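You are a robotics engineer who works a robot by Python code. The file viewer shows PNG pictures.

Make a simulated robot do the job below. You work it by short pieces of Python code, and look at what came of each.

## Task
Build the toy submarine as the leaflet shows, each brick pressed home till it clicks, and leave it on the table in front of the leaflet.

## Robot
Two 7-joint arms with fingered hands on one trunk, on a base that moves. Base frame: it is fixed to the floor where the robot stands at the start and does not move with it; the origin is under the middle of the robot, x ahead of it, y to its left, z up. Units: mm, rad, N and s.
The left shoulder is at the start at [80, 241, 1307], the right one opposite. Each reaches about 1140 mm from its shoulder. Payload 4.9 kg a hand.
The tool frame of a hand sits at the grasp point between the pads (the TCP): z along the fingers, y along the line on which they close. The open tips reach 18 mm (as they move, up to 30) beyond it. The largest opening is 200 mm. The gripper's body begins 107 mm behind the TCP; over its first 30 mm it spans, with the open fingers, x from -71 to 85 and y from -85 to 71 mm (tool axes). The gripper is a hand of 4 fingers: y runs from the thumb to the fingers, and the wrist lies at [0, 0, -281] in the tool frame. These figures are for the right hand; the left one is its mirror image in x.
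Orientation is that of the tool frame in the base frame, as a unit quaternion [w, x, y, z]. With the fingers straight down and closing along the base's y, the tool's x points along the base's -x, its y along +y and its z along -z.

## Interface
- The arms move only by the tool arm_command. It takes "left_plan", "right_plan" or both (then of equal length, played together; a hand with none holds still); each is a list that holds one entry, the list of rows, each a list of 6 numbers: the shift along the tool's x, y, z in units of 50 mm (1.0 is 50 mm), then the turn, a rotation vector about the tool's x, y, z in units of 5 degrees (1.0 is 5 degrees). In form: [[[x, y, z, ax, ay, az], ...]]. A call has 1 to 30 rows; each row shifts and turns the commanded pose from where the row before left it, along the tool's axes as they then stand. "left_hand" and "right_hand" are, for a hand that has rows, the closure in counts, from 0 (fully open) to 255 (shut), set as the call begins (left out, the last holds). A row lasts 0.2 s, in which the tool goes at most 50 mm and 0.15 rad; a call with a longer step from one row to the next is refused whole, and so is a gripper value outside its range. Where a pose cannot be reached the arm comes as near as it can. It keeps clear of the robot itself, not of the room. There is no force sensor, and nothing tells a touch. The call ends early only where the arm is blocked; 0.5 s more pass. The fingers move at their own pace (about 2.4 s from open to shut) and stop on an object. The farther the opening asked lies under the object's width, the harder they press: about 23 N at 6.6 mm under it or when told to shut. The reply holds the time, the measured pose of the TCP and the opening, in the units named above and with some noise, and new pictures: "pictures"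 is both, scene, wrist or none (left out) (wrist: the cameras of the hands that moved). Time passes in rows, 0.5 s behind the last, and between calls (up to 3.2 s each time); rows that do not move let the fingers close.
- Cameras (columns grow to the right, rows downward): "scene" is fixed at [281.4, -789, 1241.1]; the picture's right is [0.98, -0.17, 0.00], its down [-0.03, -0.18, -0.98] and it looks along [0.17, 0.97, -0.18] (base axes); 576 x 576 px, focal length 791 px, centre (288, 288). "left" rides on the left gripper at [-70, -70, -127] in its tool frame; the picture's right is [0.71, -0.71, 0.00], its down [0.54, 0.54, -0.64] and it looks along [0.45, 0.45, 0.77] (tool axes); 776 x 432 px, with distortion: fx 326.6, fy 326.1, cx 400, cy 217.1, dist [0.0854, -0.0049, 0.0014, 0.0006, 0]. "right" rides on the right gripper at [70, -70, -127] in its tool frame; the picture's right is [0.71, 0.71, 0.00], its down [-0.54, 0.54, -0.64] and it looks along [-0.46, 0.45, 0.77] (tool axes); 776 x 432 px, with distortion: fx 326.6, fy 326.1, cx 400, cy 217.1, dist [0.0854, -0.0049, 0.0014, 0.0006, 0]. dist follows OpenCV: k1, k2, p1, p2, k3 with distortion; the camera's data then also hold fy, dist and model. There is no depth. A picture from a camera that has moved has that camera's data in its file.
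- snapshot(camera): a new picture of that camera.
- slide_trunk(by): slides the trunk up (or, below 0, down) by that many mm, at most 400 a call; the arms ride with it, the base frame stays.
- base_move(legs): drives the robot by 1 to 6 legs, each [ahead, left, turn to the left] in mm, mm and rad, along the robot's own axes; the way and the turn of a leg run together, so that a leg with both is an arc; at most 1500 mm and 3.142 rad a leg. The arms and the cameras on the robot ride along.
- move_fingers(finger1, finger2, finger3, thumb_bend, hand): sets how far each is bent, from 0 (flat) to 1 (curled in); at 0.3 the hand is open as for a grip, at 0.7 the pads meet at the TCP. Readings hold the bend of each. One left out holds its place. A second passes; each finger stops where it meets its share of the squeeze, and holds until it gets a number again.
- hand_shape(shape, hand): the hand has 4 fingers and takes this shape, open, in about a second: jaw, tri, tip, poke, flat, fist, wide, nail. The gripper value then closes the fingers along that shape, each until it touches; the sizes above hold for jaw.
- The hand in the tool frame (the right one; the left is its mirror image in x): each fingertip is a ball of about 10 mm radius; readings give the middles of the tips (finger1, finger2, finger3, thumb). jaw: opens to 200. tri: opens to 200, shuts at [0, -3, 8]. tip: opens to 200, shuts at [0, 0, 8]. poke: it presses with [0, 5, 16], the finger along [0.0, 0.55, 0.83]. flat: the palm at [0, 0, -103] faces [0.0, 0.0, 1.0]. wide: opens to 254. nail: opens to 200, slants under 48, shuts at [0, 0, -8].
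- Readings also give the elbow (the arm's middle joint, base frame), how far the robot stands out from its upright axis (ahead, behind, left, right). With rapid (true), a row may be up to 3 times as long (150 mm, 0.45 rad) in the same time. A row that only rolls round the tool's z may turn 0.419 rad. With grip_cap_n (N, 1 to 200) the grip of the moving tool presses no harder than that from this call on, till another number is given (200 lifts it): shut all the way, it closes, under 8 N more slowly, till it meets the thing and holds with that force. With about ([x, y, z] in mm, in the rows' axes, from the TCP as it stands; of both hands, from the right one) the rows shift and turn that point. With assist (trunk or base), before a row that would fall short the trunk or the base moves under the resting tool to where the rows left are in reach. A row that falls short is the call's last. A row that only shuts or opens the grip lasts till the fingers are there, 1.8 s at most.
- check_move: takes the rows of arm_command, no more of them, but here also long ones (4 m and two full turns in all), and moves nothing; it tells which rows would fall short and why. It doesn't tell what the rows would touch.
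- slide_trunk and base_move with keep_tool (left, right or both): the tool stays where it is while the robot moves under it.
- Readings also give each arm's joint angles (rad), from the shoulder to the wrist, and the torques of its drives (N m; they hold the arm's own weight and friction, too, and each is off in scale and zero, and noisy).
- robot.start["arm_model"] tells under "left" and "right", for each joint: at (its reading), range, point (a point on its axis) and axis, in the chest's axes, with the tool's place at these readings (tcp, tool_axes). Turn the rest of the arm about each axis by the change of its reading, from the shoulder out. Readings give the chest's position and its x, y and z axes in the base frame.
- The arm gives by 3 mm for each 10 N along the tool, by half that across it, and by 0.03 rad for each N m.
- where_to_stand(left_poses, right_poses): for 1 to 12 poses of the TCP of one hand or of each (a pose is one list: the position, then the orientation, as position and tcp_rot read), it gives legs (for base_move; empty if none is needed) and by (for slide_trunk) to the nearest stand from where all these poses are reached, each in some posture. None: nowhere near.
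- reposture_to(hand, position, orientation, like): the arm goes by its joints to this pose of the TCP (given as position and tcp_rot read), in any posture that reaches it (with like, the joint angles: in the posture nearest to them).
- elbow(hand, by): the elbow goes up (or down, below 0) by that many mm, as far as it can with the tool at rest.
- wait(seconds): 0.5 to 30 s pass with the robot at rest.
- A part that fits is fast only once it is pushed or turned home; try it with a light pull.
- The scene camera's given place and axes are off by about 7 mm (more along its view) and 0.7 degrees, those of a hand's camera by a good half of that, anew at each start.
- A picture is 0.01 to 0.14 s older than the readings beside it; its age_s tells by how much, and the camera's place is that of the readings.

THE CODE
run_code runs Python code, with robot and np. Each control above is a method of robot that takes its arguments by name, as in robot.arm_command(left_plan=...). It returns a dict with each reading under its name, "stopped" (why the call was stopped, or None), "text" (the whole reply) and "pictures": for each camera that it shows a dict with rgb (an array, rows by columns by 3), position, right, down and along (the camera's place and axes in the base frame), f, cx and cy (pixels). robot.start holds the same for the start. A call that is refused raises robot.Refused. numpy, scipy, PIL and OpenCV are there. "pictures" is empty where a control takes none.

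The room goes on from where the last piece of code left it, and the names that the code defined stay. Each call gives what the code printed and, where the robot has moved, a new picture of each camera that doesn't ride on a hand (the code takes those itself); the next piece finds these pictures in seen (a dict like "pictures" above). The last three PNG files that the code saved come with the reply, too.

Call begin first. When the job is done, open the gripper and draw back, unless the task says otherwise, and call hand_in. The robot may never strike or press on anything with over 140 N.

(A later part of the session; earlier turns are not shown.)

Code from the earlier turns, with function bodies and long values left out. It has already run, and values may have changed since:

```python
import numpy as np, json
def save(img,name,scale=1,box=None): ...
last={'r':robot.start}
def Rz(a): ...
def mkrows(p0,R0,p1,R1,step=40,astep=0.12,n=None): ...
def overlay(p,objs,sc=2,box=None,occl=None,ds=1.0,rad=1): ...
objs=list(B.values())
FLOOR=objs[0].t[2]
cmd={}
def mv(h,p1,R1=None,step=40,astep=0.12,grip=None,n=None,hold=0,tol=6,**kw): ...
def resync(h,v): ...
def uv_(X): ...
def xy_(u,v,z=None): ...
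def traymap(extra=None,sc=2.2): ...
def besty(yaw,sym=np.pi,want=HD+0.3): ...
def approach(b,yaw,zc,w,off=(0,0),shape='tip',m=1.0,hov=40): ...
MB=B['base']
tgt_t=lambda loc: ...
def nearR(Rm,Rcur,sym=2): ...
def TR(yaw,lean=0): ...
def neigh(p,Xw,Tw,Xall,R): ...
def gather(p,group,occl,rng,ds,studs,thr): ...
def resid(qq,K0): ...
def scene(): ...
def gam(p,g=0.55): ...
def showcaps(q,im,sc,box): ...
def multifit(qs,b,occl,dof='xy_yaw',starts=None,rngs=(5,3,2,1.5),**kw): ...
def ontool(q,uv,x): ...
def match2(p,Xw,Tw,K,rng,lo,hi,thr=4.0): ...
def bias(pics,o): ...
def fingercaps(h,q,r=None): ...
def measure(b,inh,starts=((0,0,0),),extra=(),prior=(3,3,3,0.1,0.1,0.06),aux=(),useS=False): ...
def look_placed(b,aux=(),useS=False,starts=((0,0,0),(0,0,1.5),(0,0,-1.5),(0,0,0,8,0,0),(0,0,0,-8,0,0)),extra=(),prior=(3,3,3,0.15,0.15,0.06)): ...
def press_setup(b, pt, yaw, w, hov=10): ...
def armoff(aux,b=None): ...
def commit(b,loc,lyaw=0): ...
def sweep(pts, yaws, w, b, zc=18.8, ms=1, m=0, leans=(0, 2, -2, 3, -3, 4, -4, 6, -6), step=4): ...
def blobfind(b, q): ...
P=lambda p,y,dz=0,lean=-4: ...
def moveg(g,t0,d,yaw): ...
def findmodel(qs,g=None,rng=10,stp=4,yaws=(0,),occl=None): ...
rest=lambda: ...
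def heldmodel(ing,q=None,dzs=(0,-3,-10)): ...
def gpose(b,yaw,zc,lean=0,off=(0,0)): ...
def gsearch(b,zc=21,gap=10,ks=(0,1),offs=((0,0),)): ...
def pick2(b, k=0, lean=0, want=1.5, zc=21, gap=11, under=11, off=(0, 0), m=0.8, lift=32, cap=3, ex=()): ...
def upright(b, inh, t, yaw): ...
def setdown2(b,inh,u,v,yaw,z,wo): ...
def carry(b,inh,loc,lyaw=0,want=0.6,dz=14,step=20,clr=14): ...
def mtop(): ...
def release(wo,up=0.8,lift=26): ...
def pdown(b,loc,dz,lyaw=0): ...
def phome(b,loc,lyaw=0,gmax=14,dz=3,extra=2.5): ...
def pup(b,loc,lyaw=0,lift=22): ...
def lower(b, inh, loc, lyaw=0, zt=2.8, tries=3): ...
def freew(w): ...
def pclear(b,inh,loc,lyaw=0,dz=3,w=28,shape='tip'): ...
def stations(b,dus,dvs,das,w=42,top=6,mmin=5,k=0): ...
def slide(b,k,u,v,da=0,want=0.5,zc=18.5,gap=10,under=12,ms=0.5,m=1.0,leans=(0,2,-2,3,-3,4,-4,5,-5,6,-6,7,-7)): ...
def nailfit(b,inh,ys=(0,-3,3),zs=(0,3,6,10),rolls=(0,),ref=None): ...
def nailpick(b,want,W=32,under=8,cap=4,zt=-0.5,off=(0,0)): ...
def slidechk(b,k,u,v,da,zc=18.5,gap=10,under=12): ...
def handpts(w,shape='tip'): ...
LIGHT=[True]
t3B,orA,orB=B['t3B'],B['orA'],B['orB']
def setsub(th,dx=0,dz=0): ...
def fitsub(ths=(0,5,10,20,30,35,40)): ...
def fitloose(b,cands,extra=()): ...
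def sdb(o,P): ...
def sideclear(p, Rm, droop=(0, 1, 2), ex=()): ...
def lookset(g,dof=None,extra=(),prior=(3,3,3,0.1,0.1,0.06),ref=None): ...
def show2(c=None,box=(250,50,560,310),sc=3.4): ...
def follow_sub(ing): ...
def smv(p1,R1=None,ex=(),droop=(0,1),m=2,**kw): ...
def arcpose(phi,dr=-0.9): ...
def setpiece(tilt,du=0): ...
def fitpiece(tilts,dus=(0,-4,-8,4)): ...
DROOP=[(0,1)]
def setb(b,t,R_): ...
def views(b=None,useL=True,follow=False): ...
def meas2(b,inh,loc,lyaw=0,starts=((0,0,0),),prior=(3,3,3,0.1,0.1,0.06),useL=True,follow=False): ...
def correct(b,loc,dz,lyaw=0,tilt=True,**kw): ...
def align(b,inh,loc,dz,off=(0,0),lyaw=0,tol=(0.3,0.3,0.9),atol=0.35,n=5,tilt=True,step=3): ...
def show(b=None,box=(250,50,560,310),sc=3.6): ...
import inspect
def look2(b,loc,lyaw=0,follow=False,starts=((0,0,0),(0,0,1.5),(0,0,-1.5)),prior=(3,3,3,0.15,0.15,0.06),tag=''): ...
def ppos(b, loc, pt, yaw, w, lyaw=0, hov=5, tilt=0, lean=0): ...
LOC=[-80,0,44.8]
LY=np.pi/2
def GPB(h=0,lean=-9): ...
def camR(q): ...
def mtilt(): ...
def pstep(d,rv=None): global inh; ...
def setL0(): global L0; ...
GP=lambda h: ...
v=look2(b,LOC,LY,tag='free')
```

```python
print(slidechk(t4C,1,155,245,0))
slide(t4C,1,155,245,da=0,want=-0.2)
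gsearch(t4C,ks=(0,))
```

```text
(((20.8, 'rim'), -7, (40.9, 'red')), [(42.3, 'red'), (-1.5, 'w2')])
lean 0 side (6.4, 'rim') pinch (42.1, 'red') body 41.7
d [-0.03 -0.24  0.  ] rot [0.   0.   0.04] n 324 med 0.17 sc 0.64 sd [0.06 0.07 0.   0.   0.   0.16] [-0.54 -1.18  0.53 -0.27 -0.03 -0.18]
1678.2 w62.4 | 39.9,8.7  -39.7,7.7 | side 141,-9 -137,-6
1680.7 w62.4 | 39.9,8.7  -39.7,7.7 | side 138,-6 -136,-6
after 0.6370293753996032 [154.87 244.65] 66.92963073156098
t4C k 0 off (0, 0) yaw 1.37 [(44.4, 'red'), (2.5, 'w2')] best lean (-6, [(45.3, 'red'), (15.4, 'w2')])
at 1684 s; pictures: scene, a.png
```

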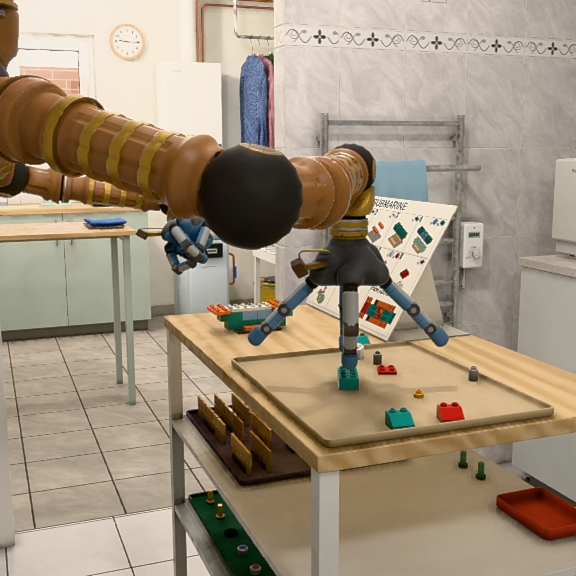

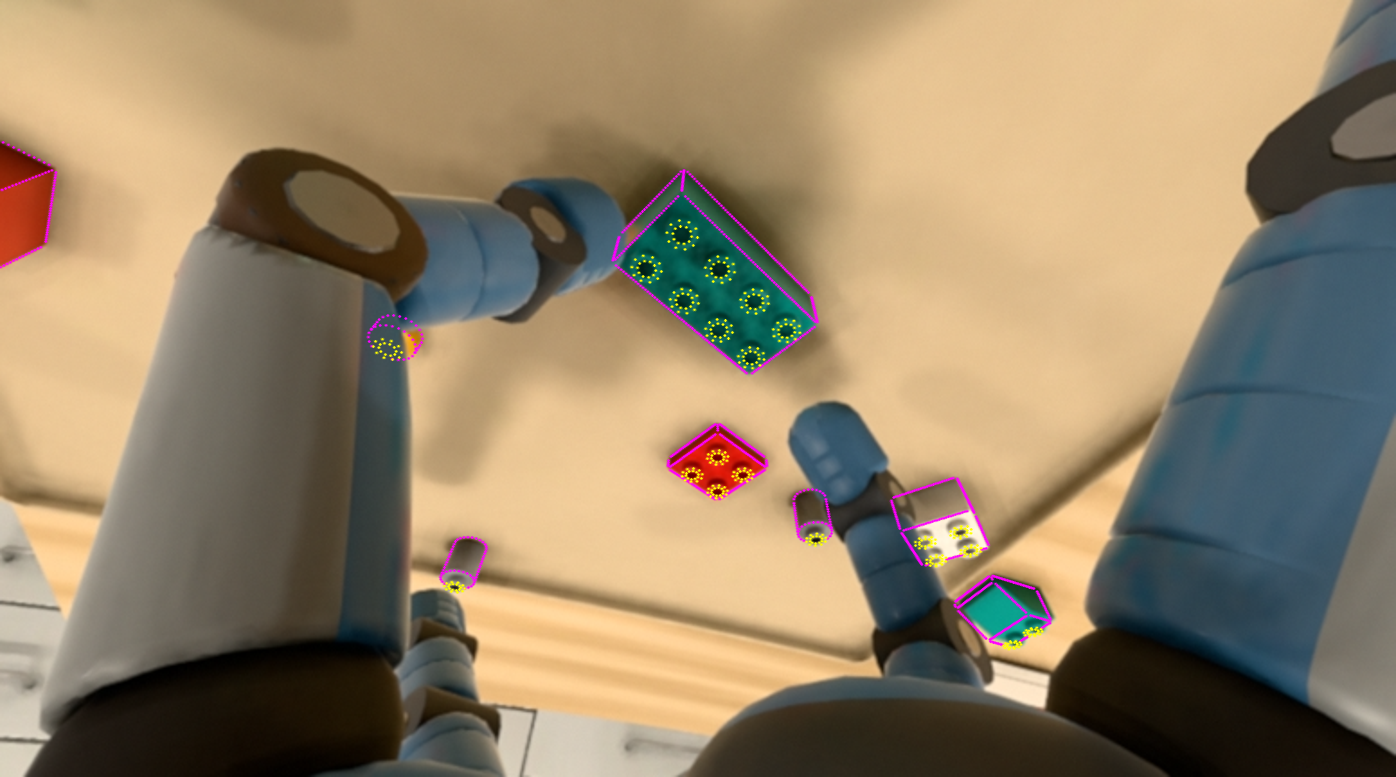

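```python
b=t4C;LOC=[0,0,51.2];LY=0;DROOP[0]=(0,1)
q,inh=pick2(b,0,-3,want=1.4,zc=21.5)
print(pclear(b,inh,LOC,LY))
save(overlay(q,[b],sc=3,box=(250,50,560,310)),'a.png')
```

```text
approach t4C d [ 0.28 -0.02  0.  ] rot [0. 0. 0.] n 285 med 0.16 sc 0.59 sd [0.06 0.07 0.   0.   0.   0.19] arm [-0.87  0.02 -1.05  0.36  0.18 -0.28]
clear [(43.8, 'red'), (8.9, 'w2')] [ 0.53 -0.17 -0.12  0.33 -0.02  0.24]
closed 1697.7 w29.9 | 24.6,7.8  -23.6,8.5 | side 134,-4 -138,-5 
       1698.7 w29.9 | 24.6,7.8  -23.6,8.5 | side 132,-2 -138,-5
held [ 0.67 -0.72 21.48] [-0.13 -0.08  0.  ] score 0.63 1700.9 w29.9 | 24.6,7.8  -23.6,8.5 | side 132,-2 -138,-5
[(3.4, 'w6'), (22.2, 'orB')]
at 1701 s; pictures: scene, a.png
```

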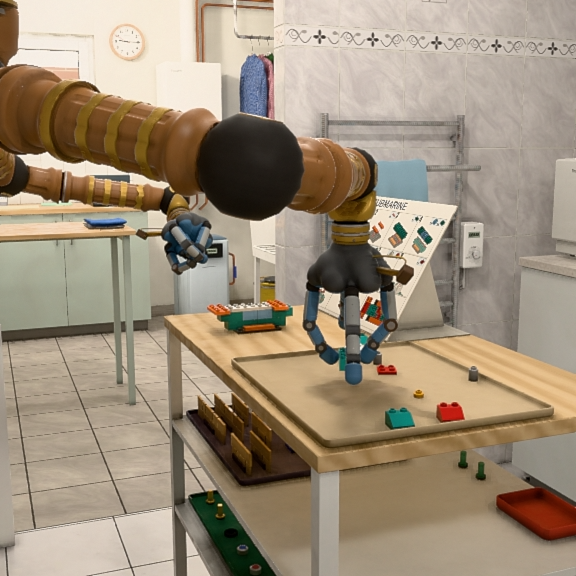

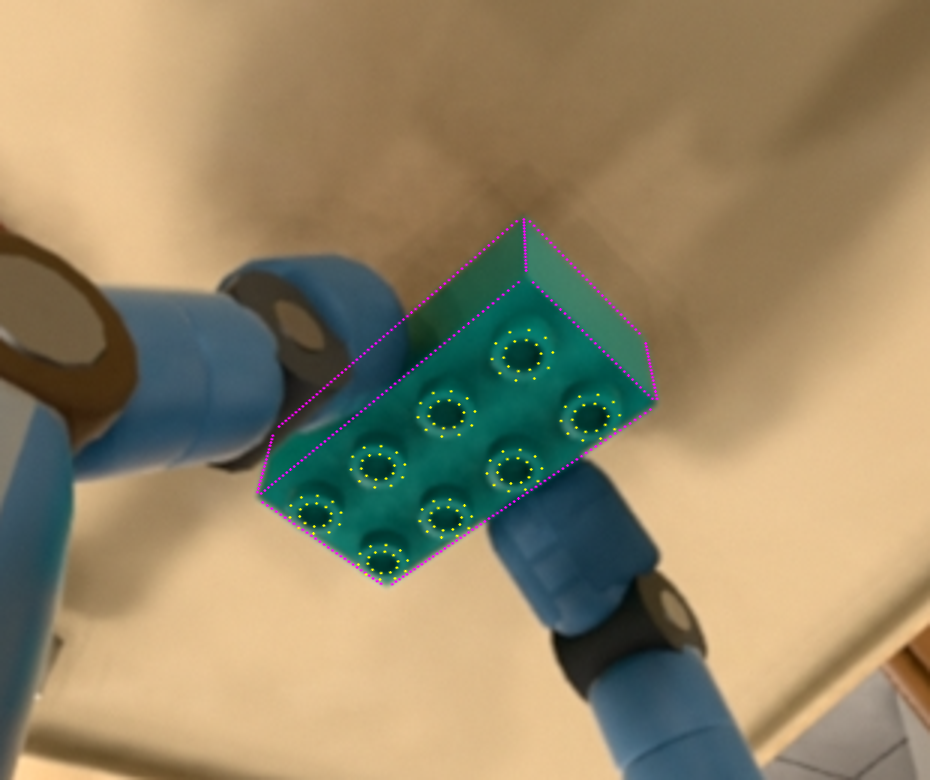

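```python
def carry(b,inh,loc,lyaw=0,want=0.6,dz=14,step=20,clr=14,off=(0,0),tyaw=None):
    p0,R0=cmd['right'];ty=np.arctan2(-R0[1,0],-R0[0,0]);cur=R0@inh[1];ry=np.arctan2(cur[1,0],cur[0,0]);ex=[b.name]
    sym=2*np.pi if b.kind=='slope' else np.pi/2 if b.nx==b.ny else np.pi
    t=besty(MB.yaw+lyaw-ry+ty,sym,want) if b.kind!='round' else want
    l2=np.array(loc,float)+[off[0],off[1],0]
    p,Rm=upright(b,inh,tgt_t(l2)+[0,0,dz],t-ty+ry)
    zb=max(FLOOR+34,tgt_t(loc)[2]+dz+8,mtop()+clr);zs=max(p0[2],p[2]+zb-(tgt_t(loc)[2]+dz),FLOOR+55)
    print('tool yaw %.2f -> %.2f'%(ty,t),'final side',sideclear(p-[0,0,dz],Rm,ex=ex))
    if zs>p0[2]+1: mv('right',[p0[0],p0[1],zs],step=10)
    w=xy_(min(170,uv_(p0)[0]),470,zs);dr=(0,1,2)
    if uv_(p0)[1]<450: smv(w,Rz((t-ty)/2)@R0,ex=ex,droop=dr,m=5,step=step,astep=0.09)
    smv([p[0],p[1],zs],Rm,ex=ex,droop=dr,m=5,step=step,astep=0.09);smv(p,ex=ex,droop=DROOP[0],step=8)
carry(b,inh,LOC,LY,want=0.2)
inh,v=meas2(b,inh,LOC,LY,follow=True);resync('right',v)
inh=align(b,inh,LOC,5.4,lyaw=LY,tol=(0.35,0.35,0.9),atol=0.4,n=4);show(b)
```

```text
tool yaw 1.37 -> 0.20 final side [[(45.3, 'orB'), (61.6, 't3A')], [(28.0, 'orB'), (45.2, 't3A')], [(10.0, 'orB'), (27.2, 't3A')]]
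follow 0.54 [-1.45 -1.98  0.  ]
rel [ 0.7  -0.75 13.36] ang [-0.19 -0.01  0.13] | inh [ 0.79 -1.02 21.  ] arm [-0.52 -2.28 -1.12] sc 0.55 (0.54, 0.74) w29.6
rel [-0.43  0.14  5.83] ang [-0.27 -0.14  0.11] | inh [ 0.75 -1.04 21.  ] arm [-0.53  0.12  0.42] sc 0.55 (0.56, 0.75) w29.6
rel [ 0.17 -0.31  5.29] ang [-0.3  -0.27 -0.43] | inh [ 0.72 -1.05 21.  ] arm [ 0.18 -0.26 -0.12] sc 0.56 (0.58, 0.75) w29.6
rel [0.13 0.67 5.71] ang [-0.32 -0.36  0.06] | inh [ 0.73 -1.02 21.  ] arm [-0.03  0.68  0.32] sc 0.54 (0.56, 0.75) w29.6
rel [-0.25  0.54  5.18] ang [-0.31 -0.31  0.1 ] | inh [ 0.72 -1.04 21.03] arm [-0.34  0.46 -0.2 ] sc 0.55 (0.58, 0.75) w29.6
at 1713 s; pictures: scene, a.png, b.png
```

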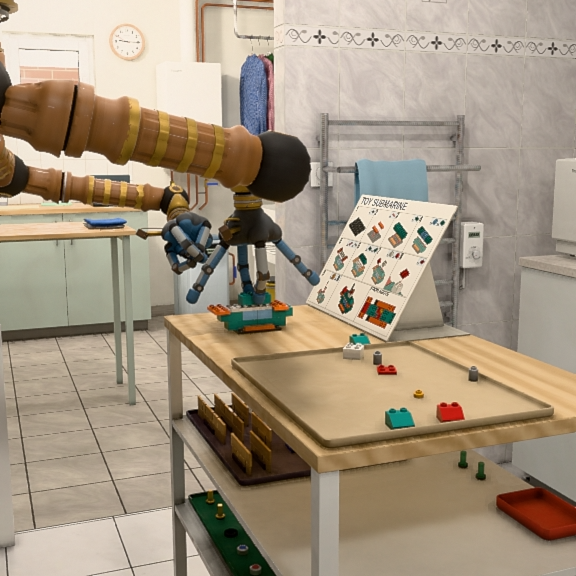

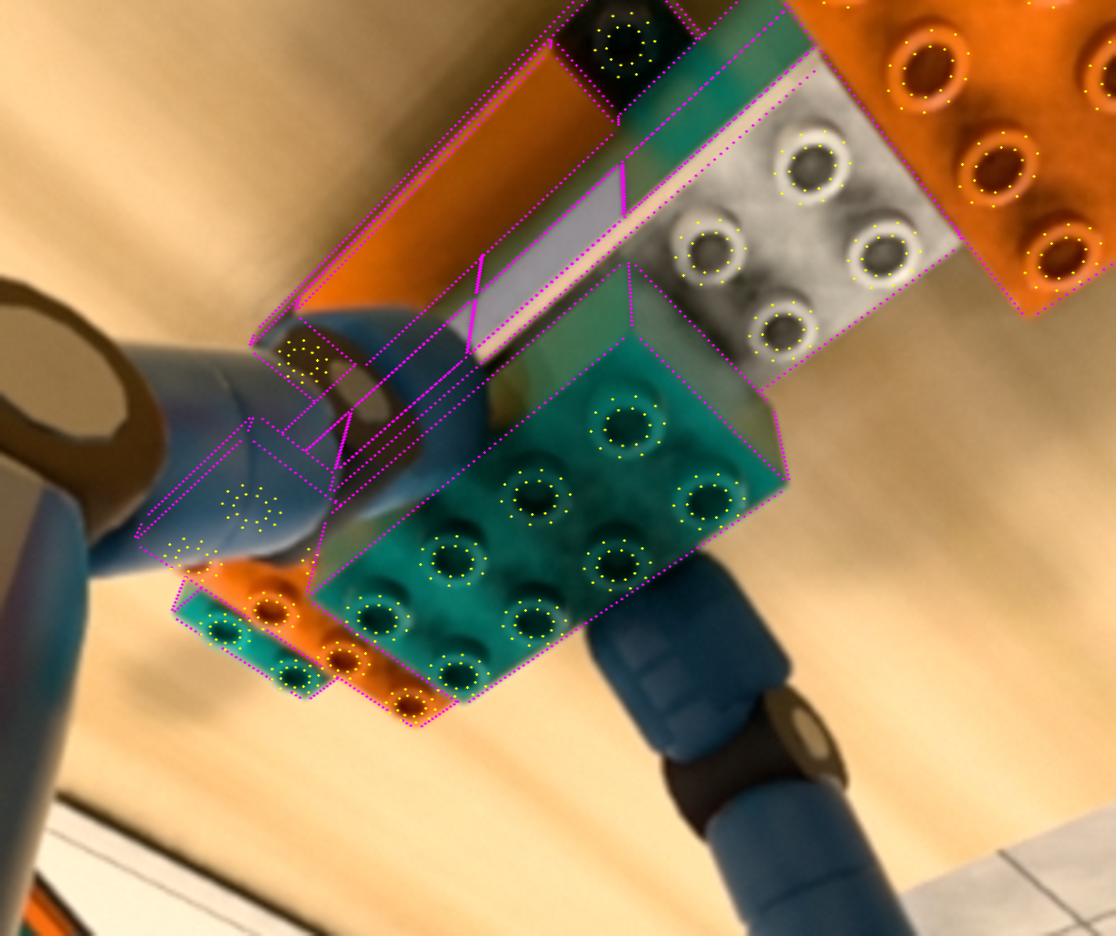

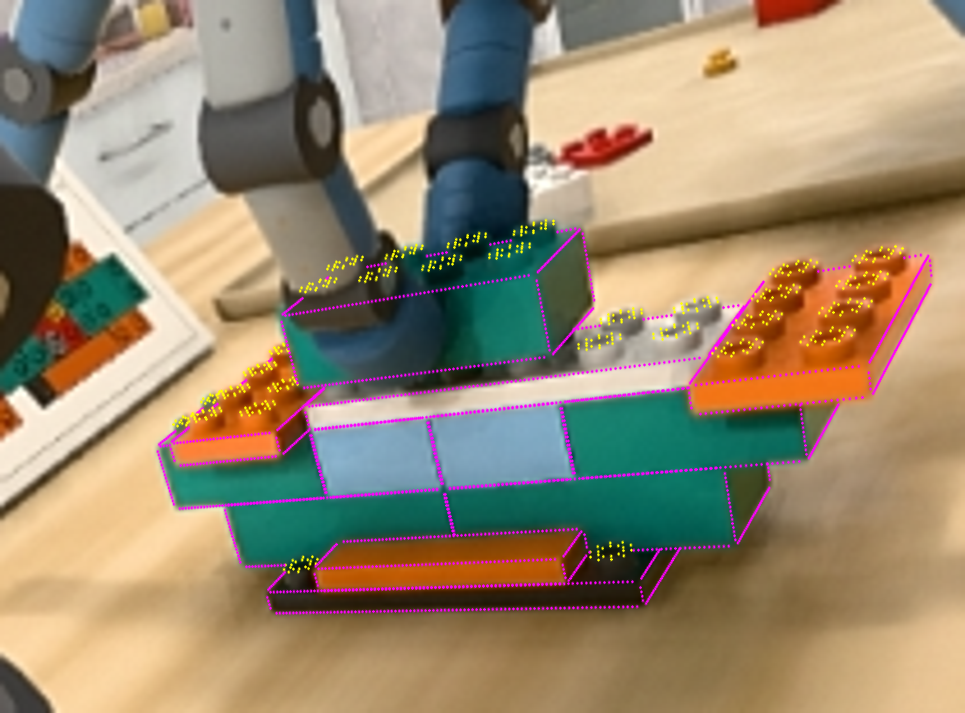

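```python
inh,ok=lower(b,inh,LOC,LY);print(ok)
if ok:
    release(44);look2(b,LOC,LY,tag='rel')
show(b)
```

```text
rel [0.24 0.01 3.61] ang [-0.06 -0.16 -0.08] | inh [ 0.56 -0.93 20.8 ] arm [ 0.12 -0.08  0.58] sc 0.55 (0.57, 0.74) w29.6
True
rel tcp 101.5 give [ 0.16  0.18 -0.36] rel [ 0.11 -0.4   3.74] ang [-0.84 -0.11 -0.01] sc 0.59 (0.57, 0.75) 1718.7 w44.3 | 31.4,7.7  -31.3,8.2
at 1719 s; pictures: scene, a.png, b.png
```

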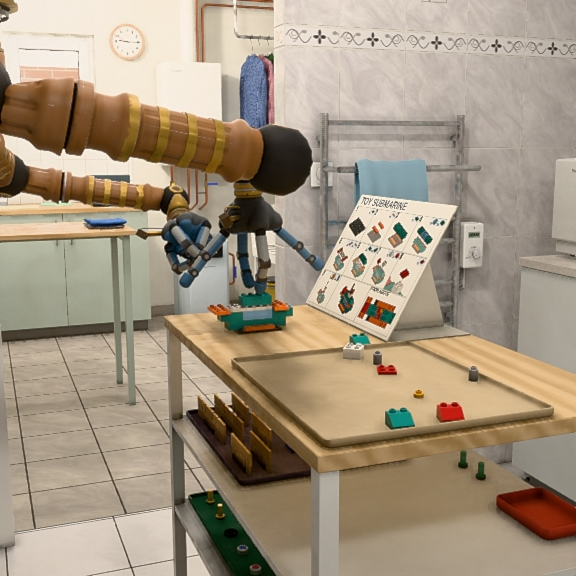

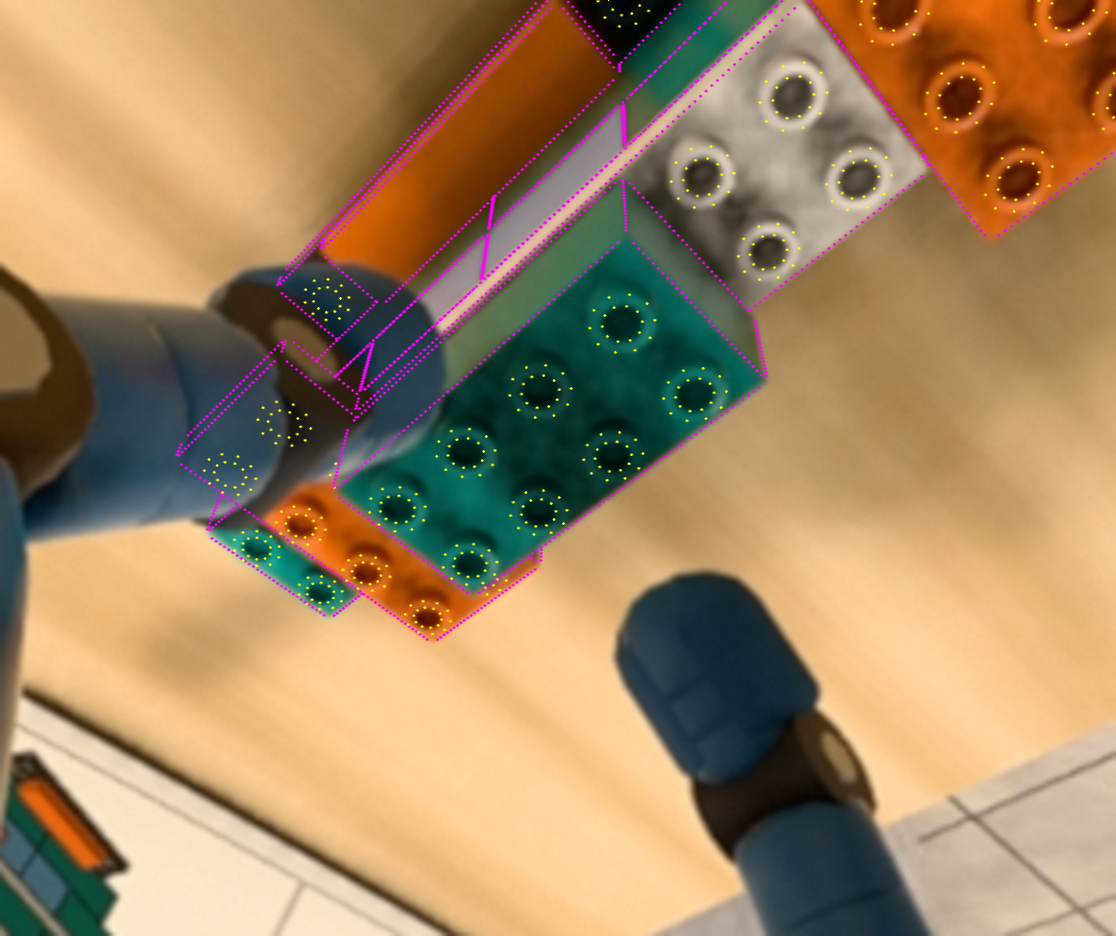

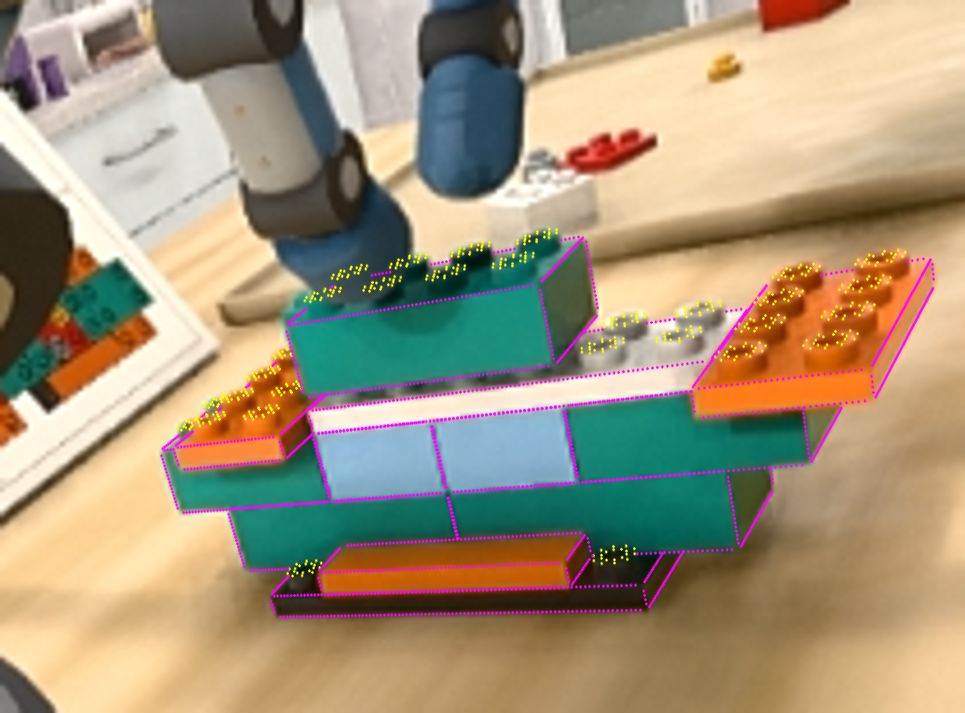

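```python
ppos(b,LOC,[0,0,51.2+3.5+19.2+3.5],0.5,0,lyaw=LY)
print(phome(b,LOC,LY,gmax=14));show(b)
```

```text
side [[(55.5, 'orB'), (74.9, 't3A')], [(38.1, 'orB'), (57.2, 't3A')], [(22.1, 'orB'), (39.9, 't3A')]]
follow 0.55 [1.09 0.21 0.  ]
over tcp 103.5 give [ 0.28  0.01 -0.19] rel [ 0.29 -1.92  4.18] ang [-3.62 -0.29 -0.43] sc 0.53 (0.63, 0.74) 1724.3 w0.0 | 7.1,8.7  -6.7,7.8 
near tcp 99.4 give [ 0.5  -0.04 -0.3 ] rel [ 0.24 -1.91  4.15] ang [-3.31 -0.25 -0.65] sc 0.53 (0.63, 0.73) 1725.2 w0.0 | 7.1,8.7  -6.7,7.8 
press tcp 94.6 give [ 0.28 -0.35  1.87] rel [ 0.32 -1.86  3.97] ang [-2.72 -0.25 -0.53] sc 0.52 (0.63, 0.73) 1727.0 w0.0 | 7.1,8.7  -6.3,6.7 
halt
False
at 1727 s; pictures: scene, a.png, b.png
```

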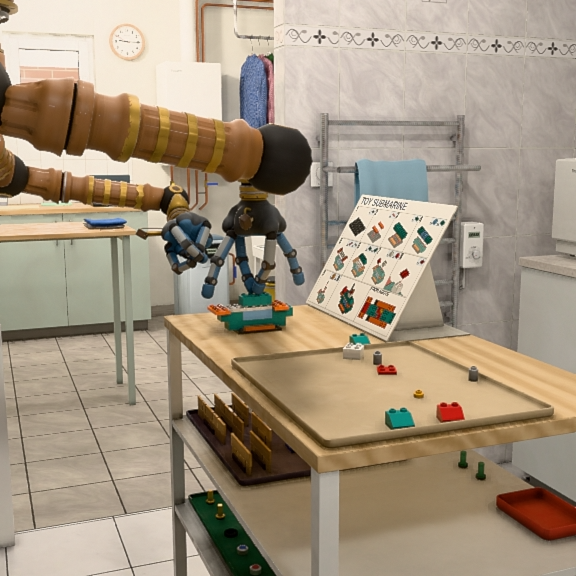

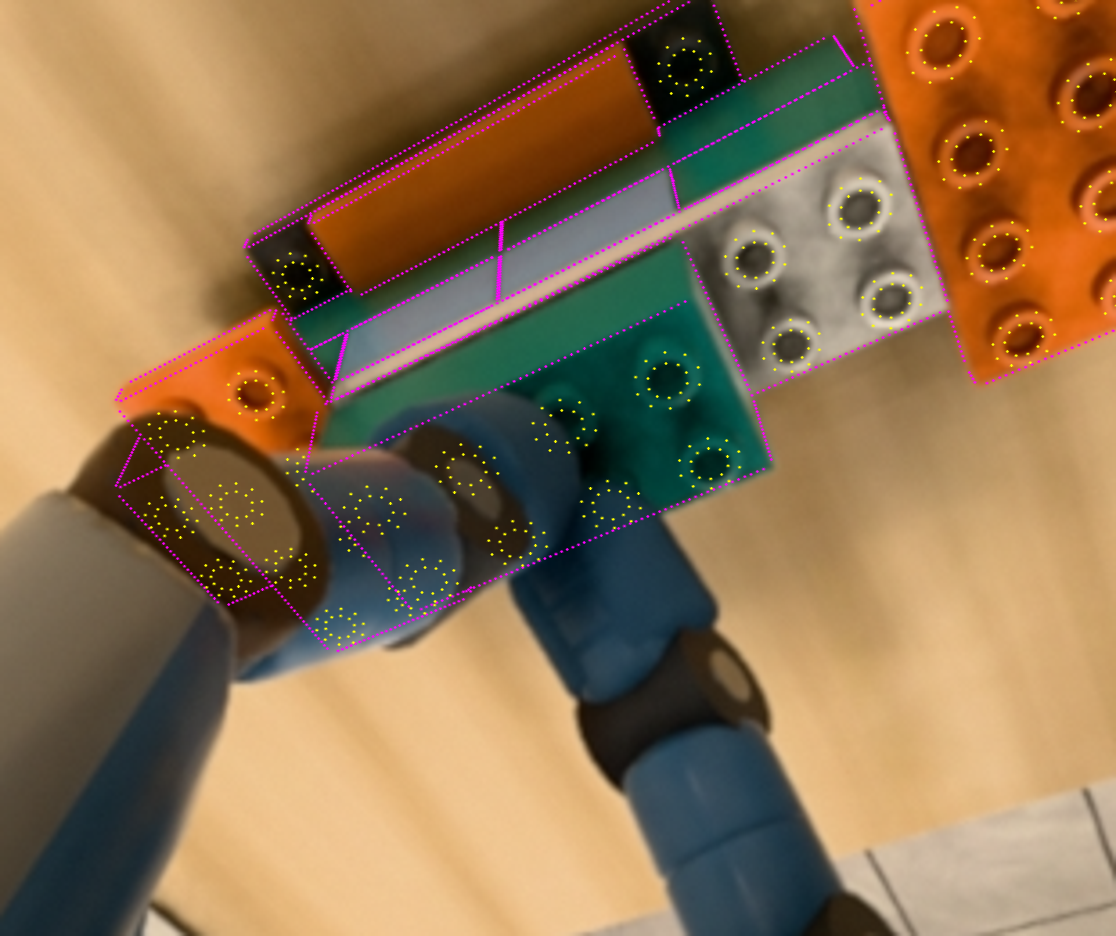

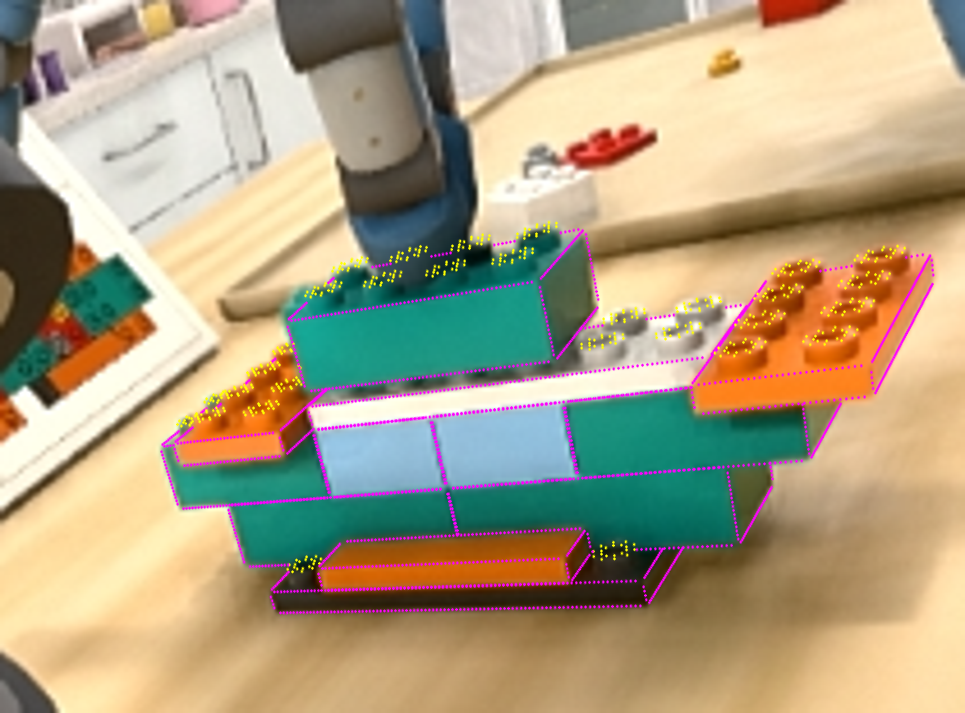

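```python
b.t=tgt_t([0,0,54.7]);b.R=nearR(MB.R,b.R,2)
look2(b,LOC,LY,prior=(1,1,1,0.004,0.02,0.02),starts=((0,0,0),),tag='level')
show(b,box=(330,70,500,230),sc=6.5)
q=last['qs'][0];save(overlay(q,[],sc=6.5,box=(330,70,500,230)),'c.png')
```

```text
level tcp 94.6 give [ 0.29 -0.35  1.87] rel [ 0.3  -0.27  3.56] ang [ 0.04 -0.03 -0.31] sc 0.55 (0.64, 0.74) 1727.0 w0.0 | 7.1,8.7  -6.3,6.7
at 1727 s; pictures: a.png, b.png, c.png
```

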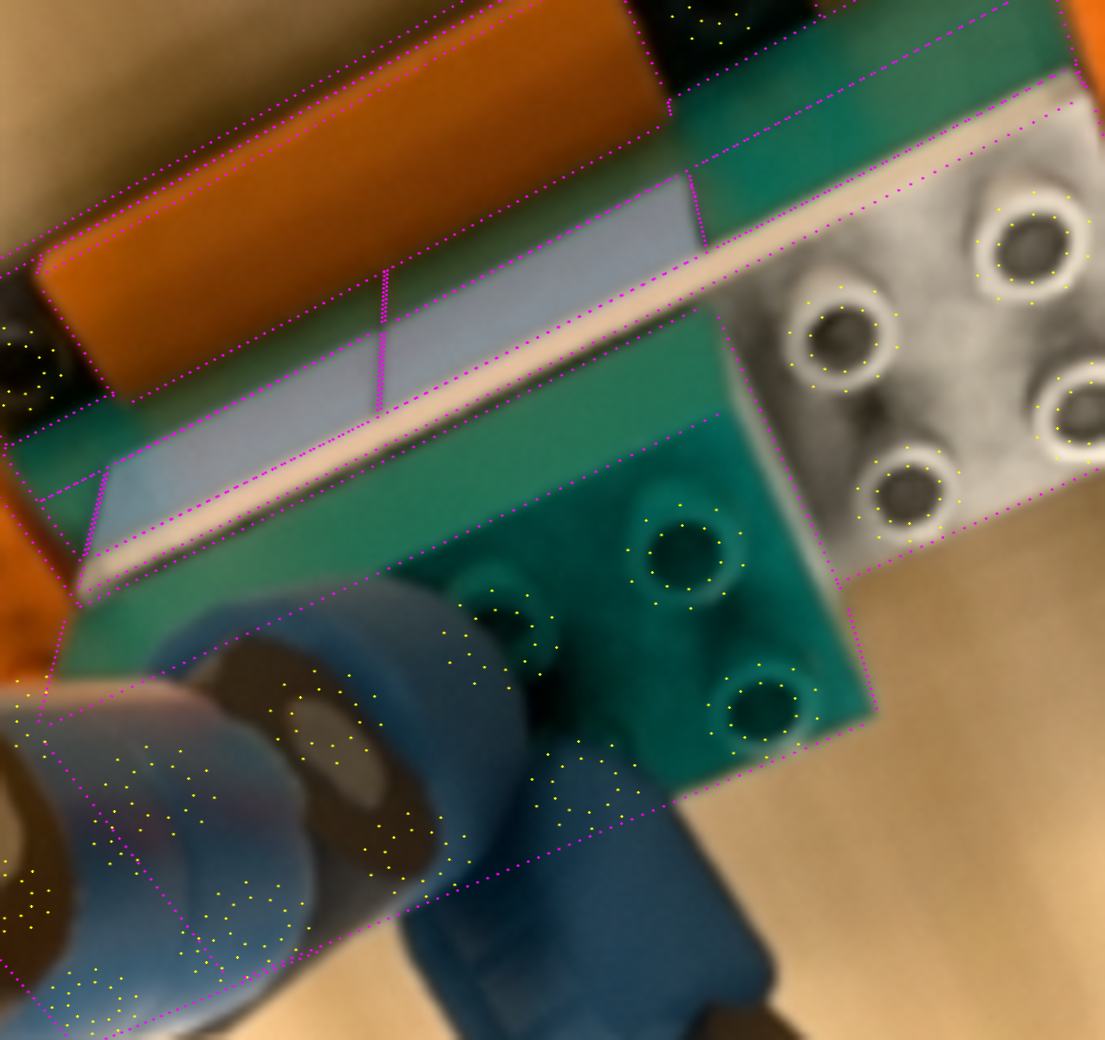

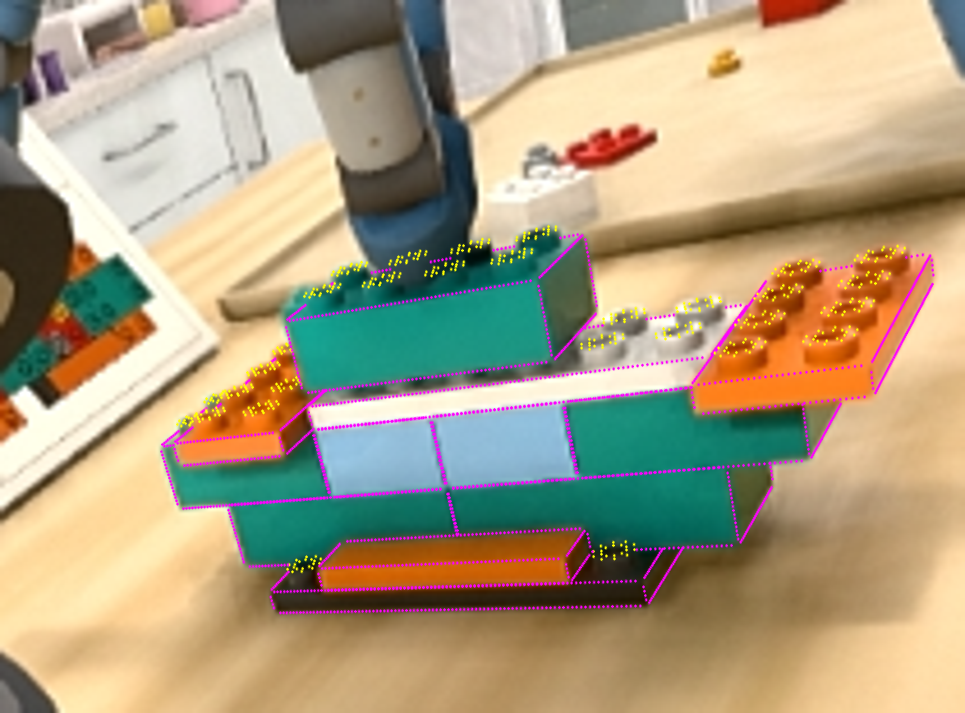

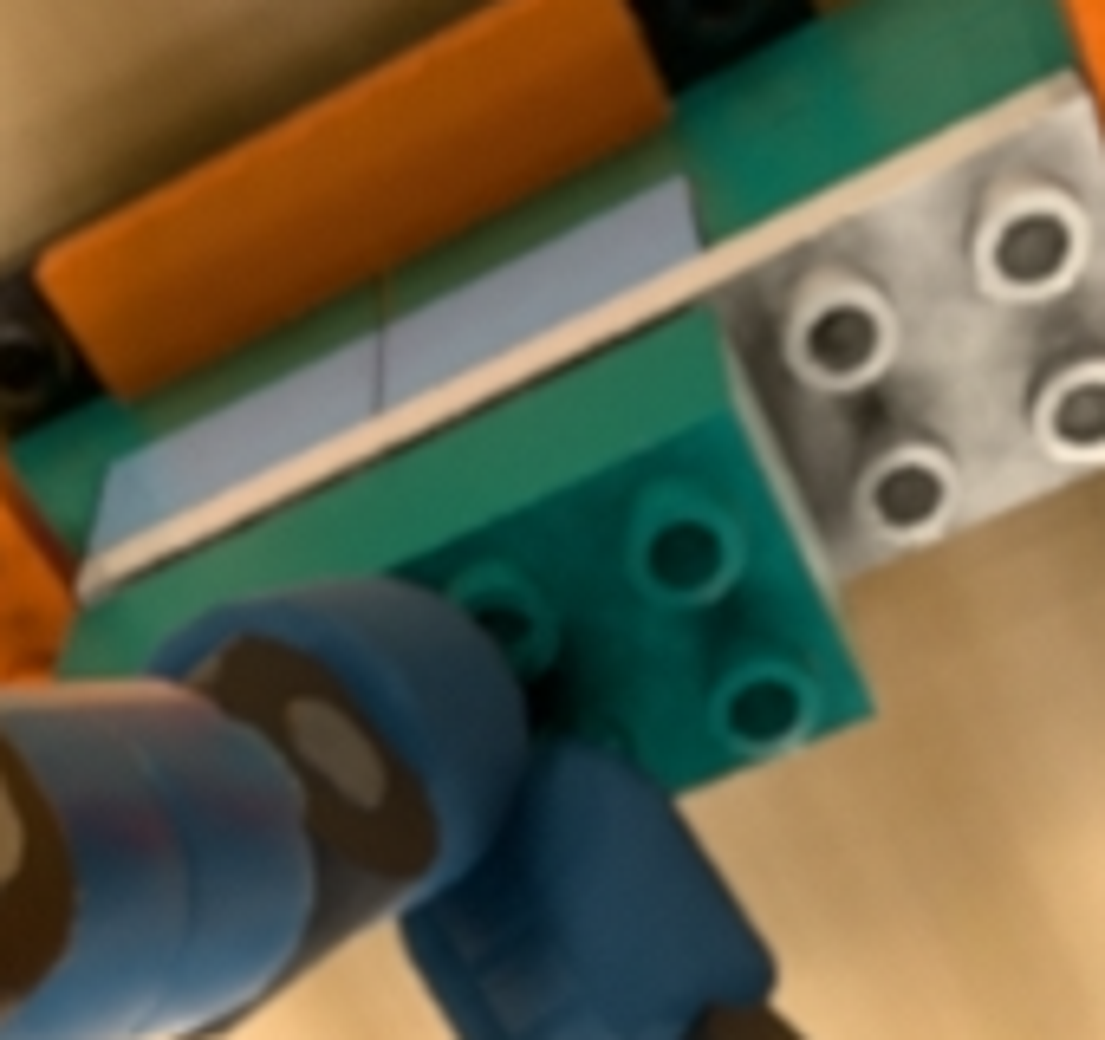

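```python
PRI=[(2,2,3,0.012,0.06,0.04)]
def pdown(b,loc,dz,lyaw=0):
    mv('right',cmd['right'][0]-[0,0,dz],step=2,tol=30);return look2(b,loc,lyaw,tag='press',prior=PRI[0])
print(phome(b,LOC,LY,gmax=14));show(b)
```

```text
press tcp 94.0 give [ 0.4  -0.54  4.29] rel [ 0.31 -1.16  3.41] ang [-0.78  0.2  -0.83] sc 0.55 (0.65, 0.74) 1727.9 w0.0 | 7.1,8.7  -6.0,6.5 
press tcp 93.6 give [ 0.39 -0.67  6.93] rel [ 0.28 -1.32  3.39] ang [-1.37  0.11 -0.67] sc 0.55 (0.64, 0.73) 1728.8 w0.0 | 7.1,8.7  -6.0,6.5 
press tcp 92.3 give [ 0.33 -1.41  8.63] rel [ 0.34 -0.96  2.48] ang [1.09 0.1  0.05] sc 0.57 (0.65, 0.73) 1729.7 w0.0 | 6.9,6.8  -6.5,7.2 
press tcp 90.6 give [ 0.24 -0.82  9.91] rel [0.36 0.14 0.13] ang [ 0.9  -0.35  0.02] sc 0.58 (0.63, 0.74) 1730.6 w0.0 | 6.9,6.8  -5.9,6.7 
press tcp 90.3 give [ 0.35 -0.78 12.11] rel [0.24 0.15 0.03] ang [ 0.27 -0.36 -0.08] sc 0.57 (0.63, 0.74) 1731.5 w0.0 | 7.8,8.3  -5.9,6.7 
True
at 1732 s; pictures: scene, a.png, b.png
```

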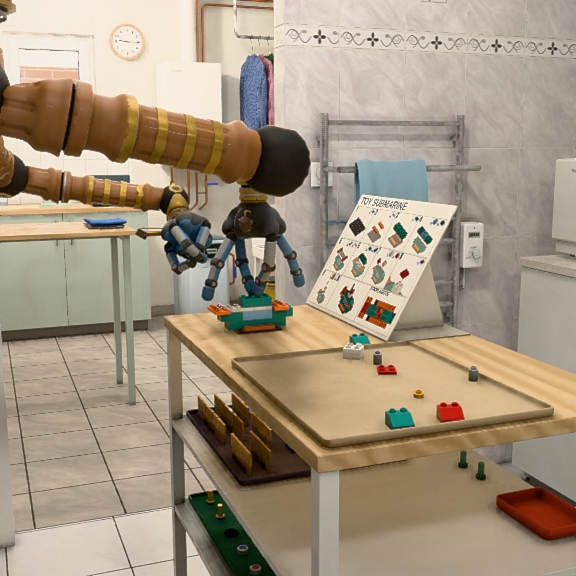

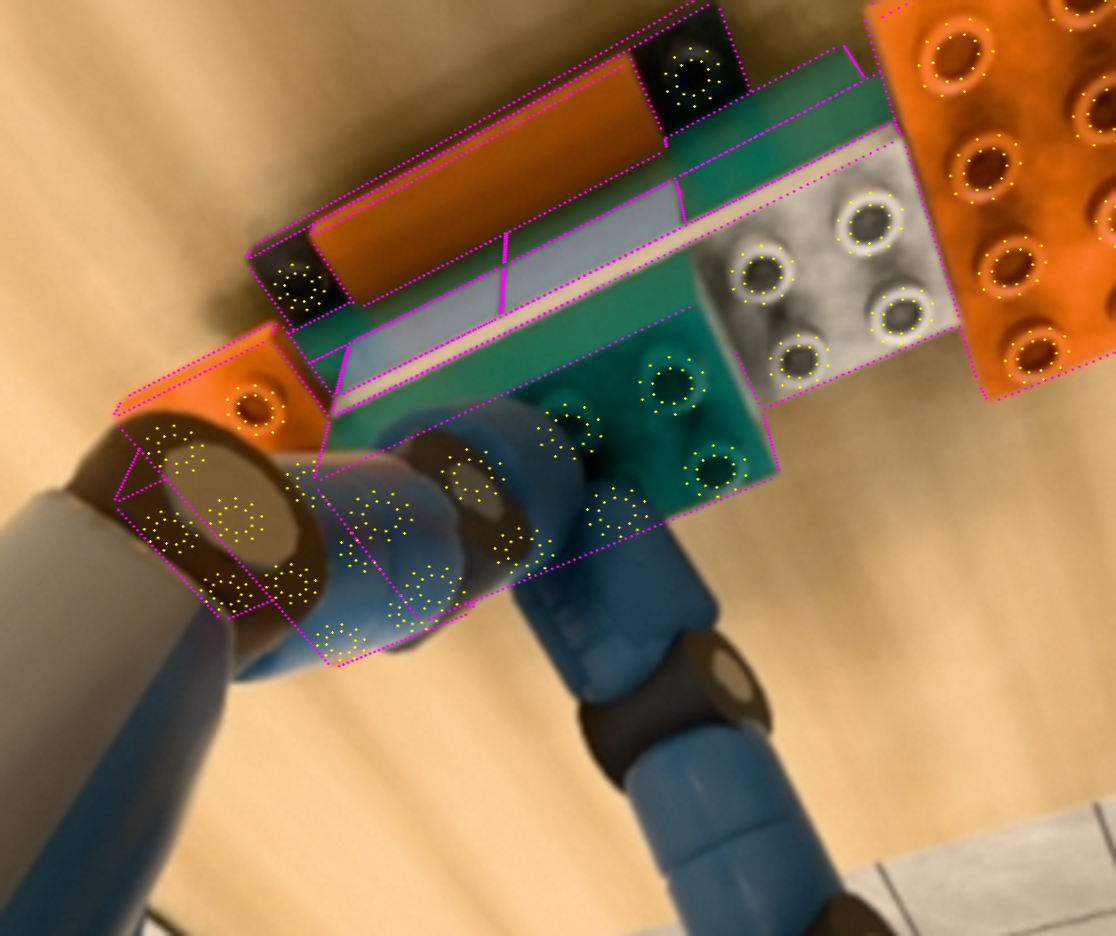

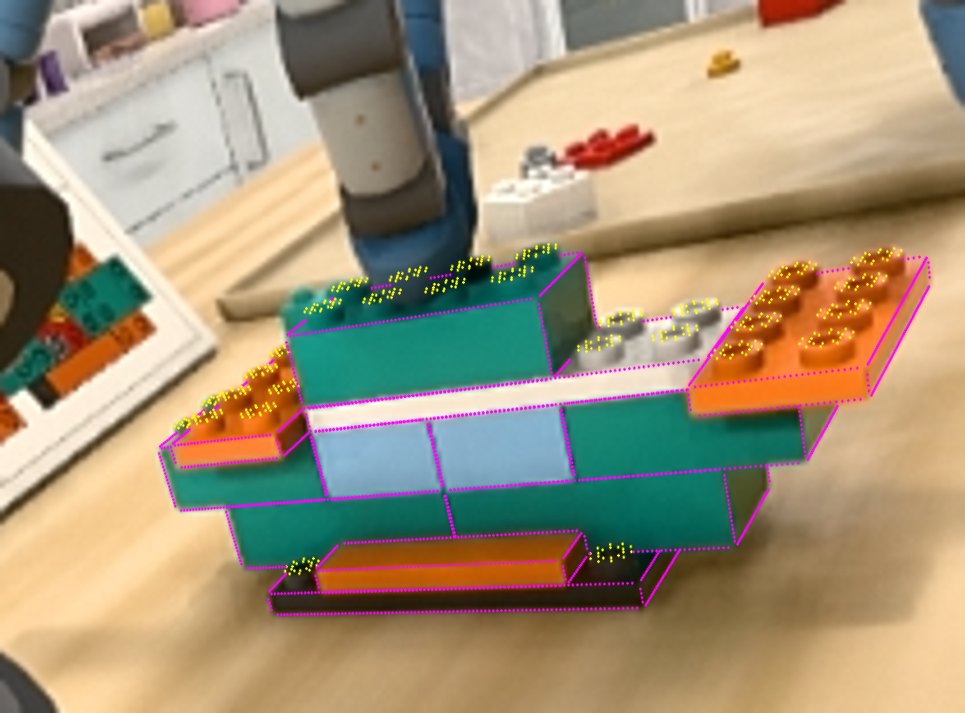

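```python
pup(b,LOC,LY);commit(b,LOC,LY)
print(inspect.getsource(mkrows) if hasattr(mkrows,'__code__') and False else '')
p0,R0=cmd['right']
for nm,tg,yaw in (('slB',slB.t,-1.40),('slA',slA.t,-1.53),('slR',slR.t,-1.66),('slB',slB.t,1.74),('slA',slA.t,1.61)):
    rows=mkrows(p0,R0,tg+[0,0,70],TR(yaw),60,0.2,None)+[[0,0,1,0,0,0]]
    r=robot.check_move(right_plan=[rows]);print(nm,yaw,len(rows),r['text'][:400])
print(np.round(last['r']['right_joints'],2) if 'right_joints' in last['r'] else last['r'].keys(),[j['range'] for j in robot.start['arm_model']['right']['joints']] if 'joints' in robot.start['arm_model']['right'] else robot.start['arm_model']['right'])
```

```text
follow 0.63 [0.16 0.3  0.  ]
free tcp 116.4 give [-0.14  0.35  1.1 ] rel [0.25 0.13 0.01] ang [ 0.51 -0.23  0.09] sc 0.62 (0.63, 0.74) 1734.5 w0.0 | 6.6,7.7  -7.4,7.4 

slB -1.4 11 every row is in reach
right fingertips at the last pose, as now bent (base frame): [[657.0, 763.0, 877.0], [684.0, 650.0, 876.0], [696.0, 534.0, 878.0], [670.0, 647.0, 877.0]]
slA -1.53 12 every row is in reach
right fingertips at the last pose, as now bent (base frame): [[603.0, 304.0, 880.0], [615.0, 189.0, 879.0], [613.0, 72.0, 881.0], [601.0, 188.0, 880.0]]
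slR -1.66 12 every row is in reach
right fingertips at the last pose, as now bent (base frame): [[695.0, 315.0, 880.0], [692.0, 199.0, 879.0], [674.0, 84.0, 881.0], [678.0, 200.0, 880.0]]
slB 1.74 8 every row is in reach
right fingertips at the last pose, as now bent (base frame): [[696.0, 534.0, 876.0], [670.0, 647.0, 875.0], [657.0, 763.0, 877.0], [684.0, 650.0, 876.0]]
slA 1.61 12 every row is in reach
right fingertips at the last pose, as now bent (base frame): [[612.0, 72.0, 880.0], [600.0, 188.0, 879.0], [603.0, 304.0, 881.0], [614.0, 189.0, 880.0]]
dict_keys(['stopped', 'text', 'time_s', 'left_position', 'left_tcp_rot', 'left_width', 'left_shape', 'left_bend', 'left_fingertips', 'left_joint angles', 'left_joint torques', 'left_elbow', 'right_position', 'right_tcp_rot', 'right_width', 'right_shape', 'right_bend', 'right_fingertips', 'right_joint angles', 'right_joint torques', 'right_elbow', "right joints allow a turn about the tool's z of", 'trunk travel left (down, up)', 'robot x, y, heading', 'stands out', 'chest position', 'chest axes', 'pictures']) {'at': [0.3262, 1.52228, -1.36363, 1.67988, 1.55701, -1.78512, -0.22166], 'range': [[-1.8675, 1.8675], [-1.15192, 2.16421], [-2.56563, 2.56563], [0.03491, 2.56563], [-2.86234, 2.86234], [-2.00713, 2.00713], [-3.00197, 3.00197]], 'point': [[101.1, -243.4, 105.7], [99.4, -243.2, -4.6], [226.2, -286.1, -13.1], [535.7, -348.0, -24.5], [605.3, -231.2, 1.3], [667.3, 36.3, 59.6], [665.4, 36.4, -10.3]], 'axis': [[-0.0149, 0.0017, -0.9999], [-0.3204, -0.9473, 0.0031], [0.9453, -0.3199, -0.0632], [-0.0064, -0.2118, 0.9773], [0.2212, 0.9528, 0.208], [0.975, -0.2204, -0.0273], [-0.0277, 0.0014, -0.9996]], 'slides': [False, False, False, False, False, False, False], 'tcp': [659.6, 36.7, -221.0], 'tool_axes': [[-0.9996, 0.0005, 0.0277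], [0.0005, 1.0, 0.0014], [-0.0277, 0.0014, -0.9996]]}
at 1735 s; pictures: scene, a.png, b.png
```

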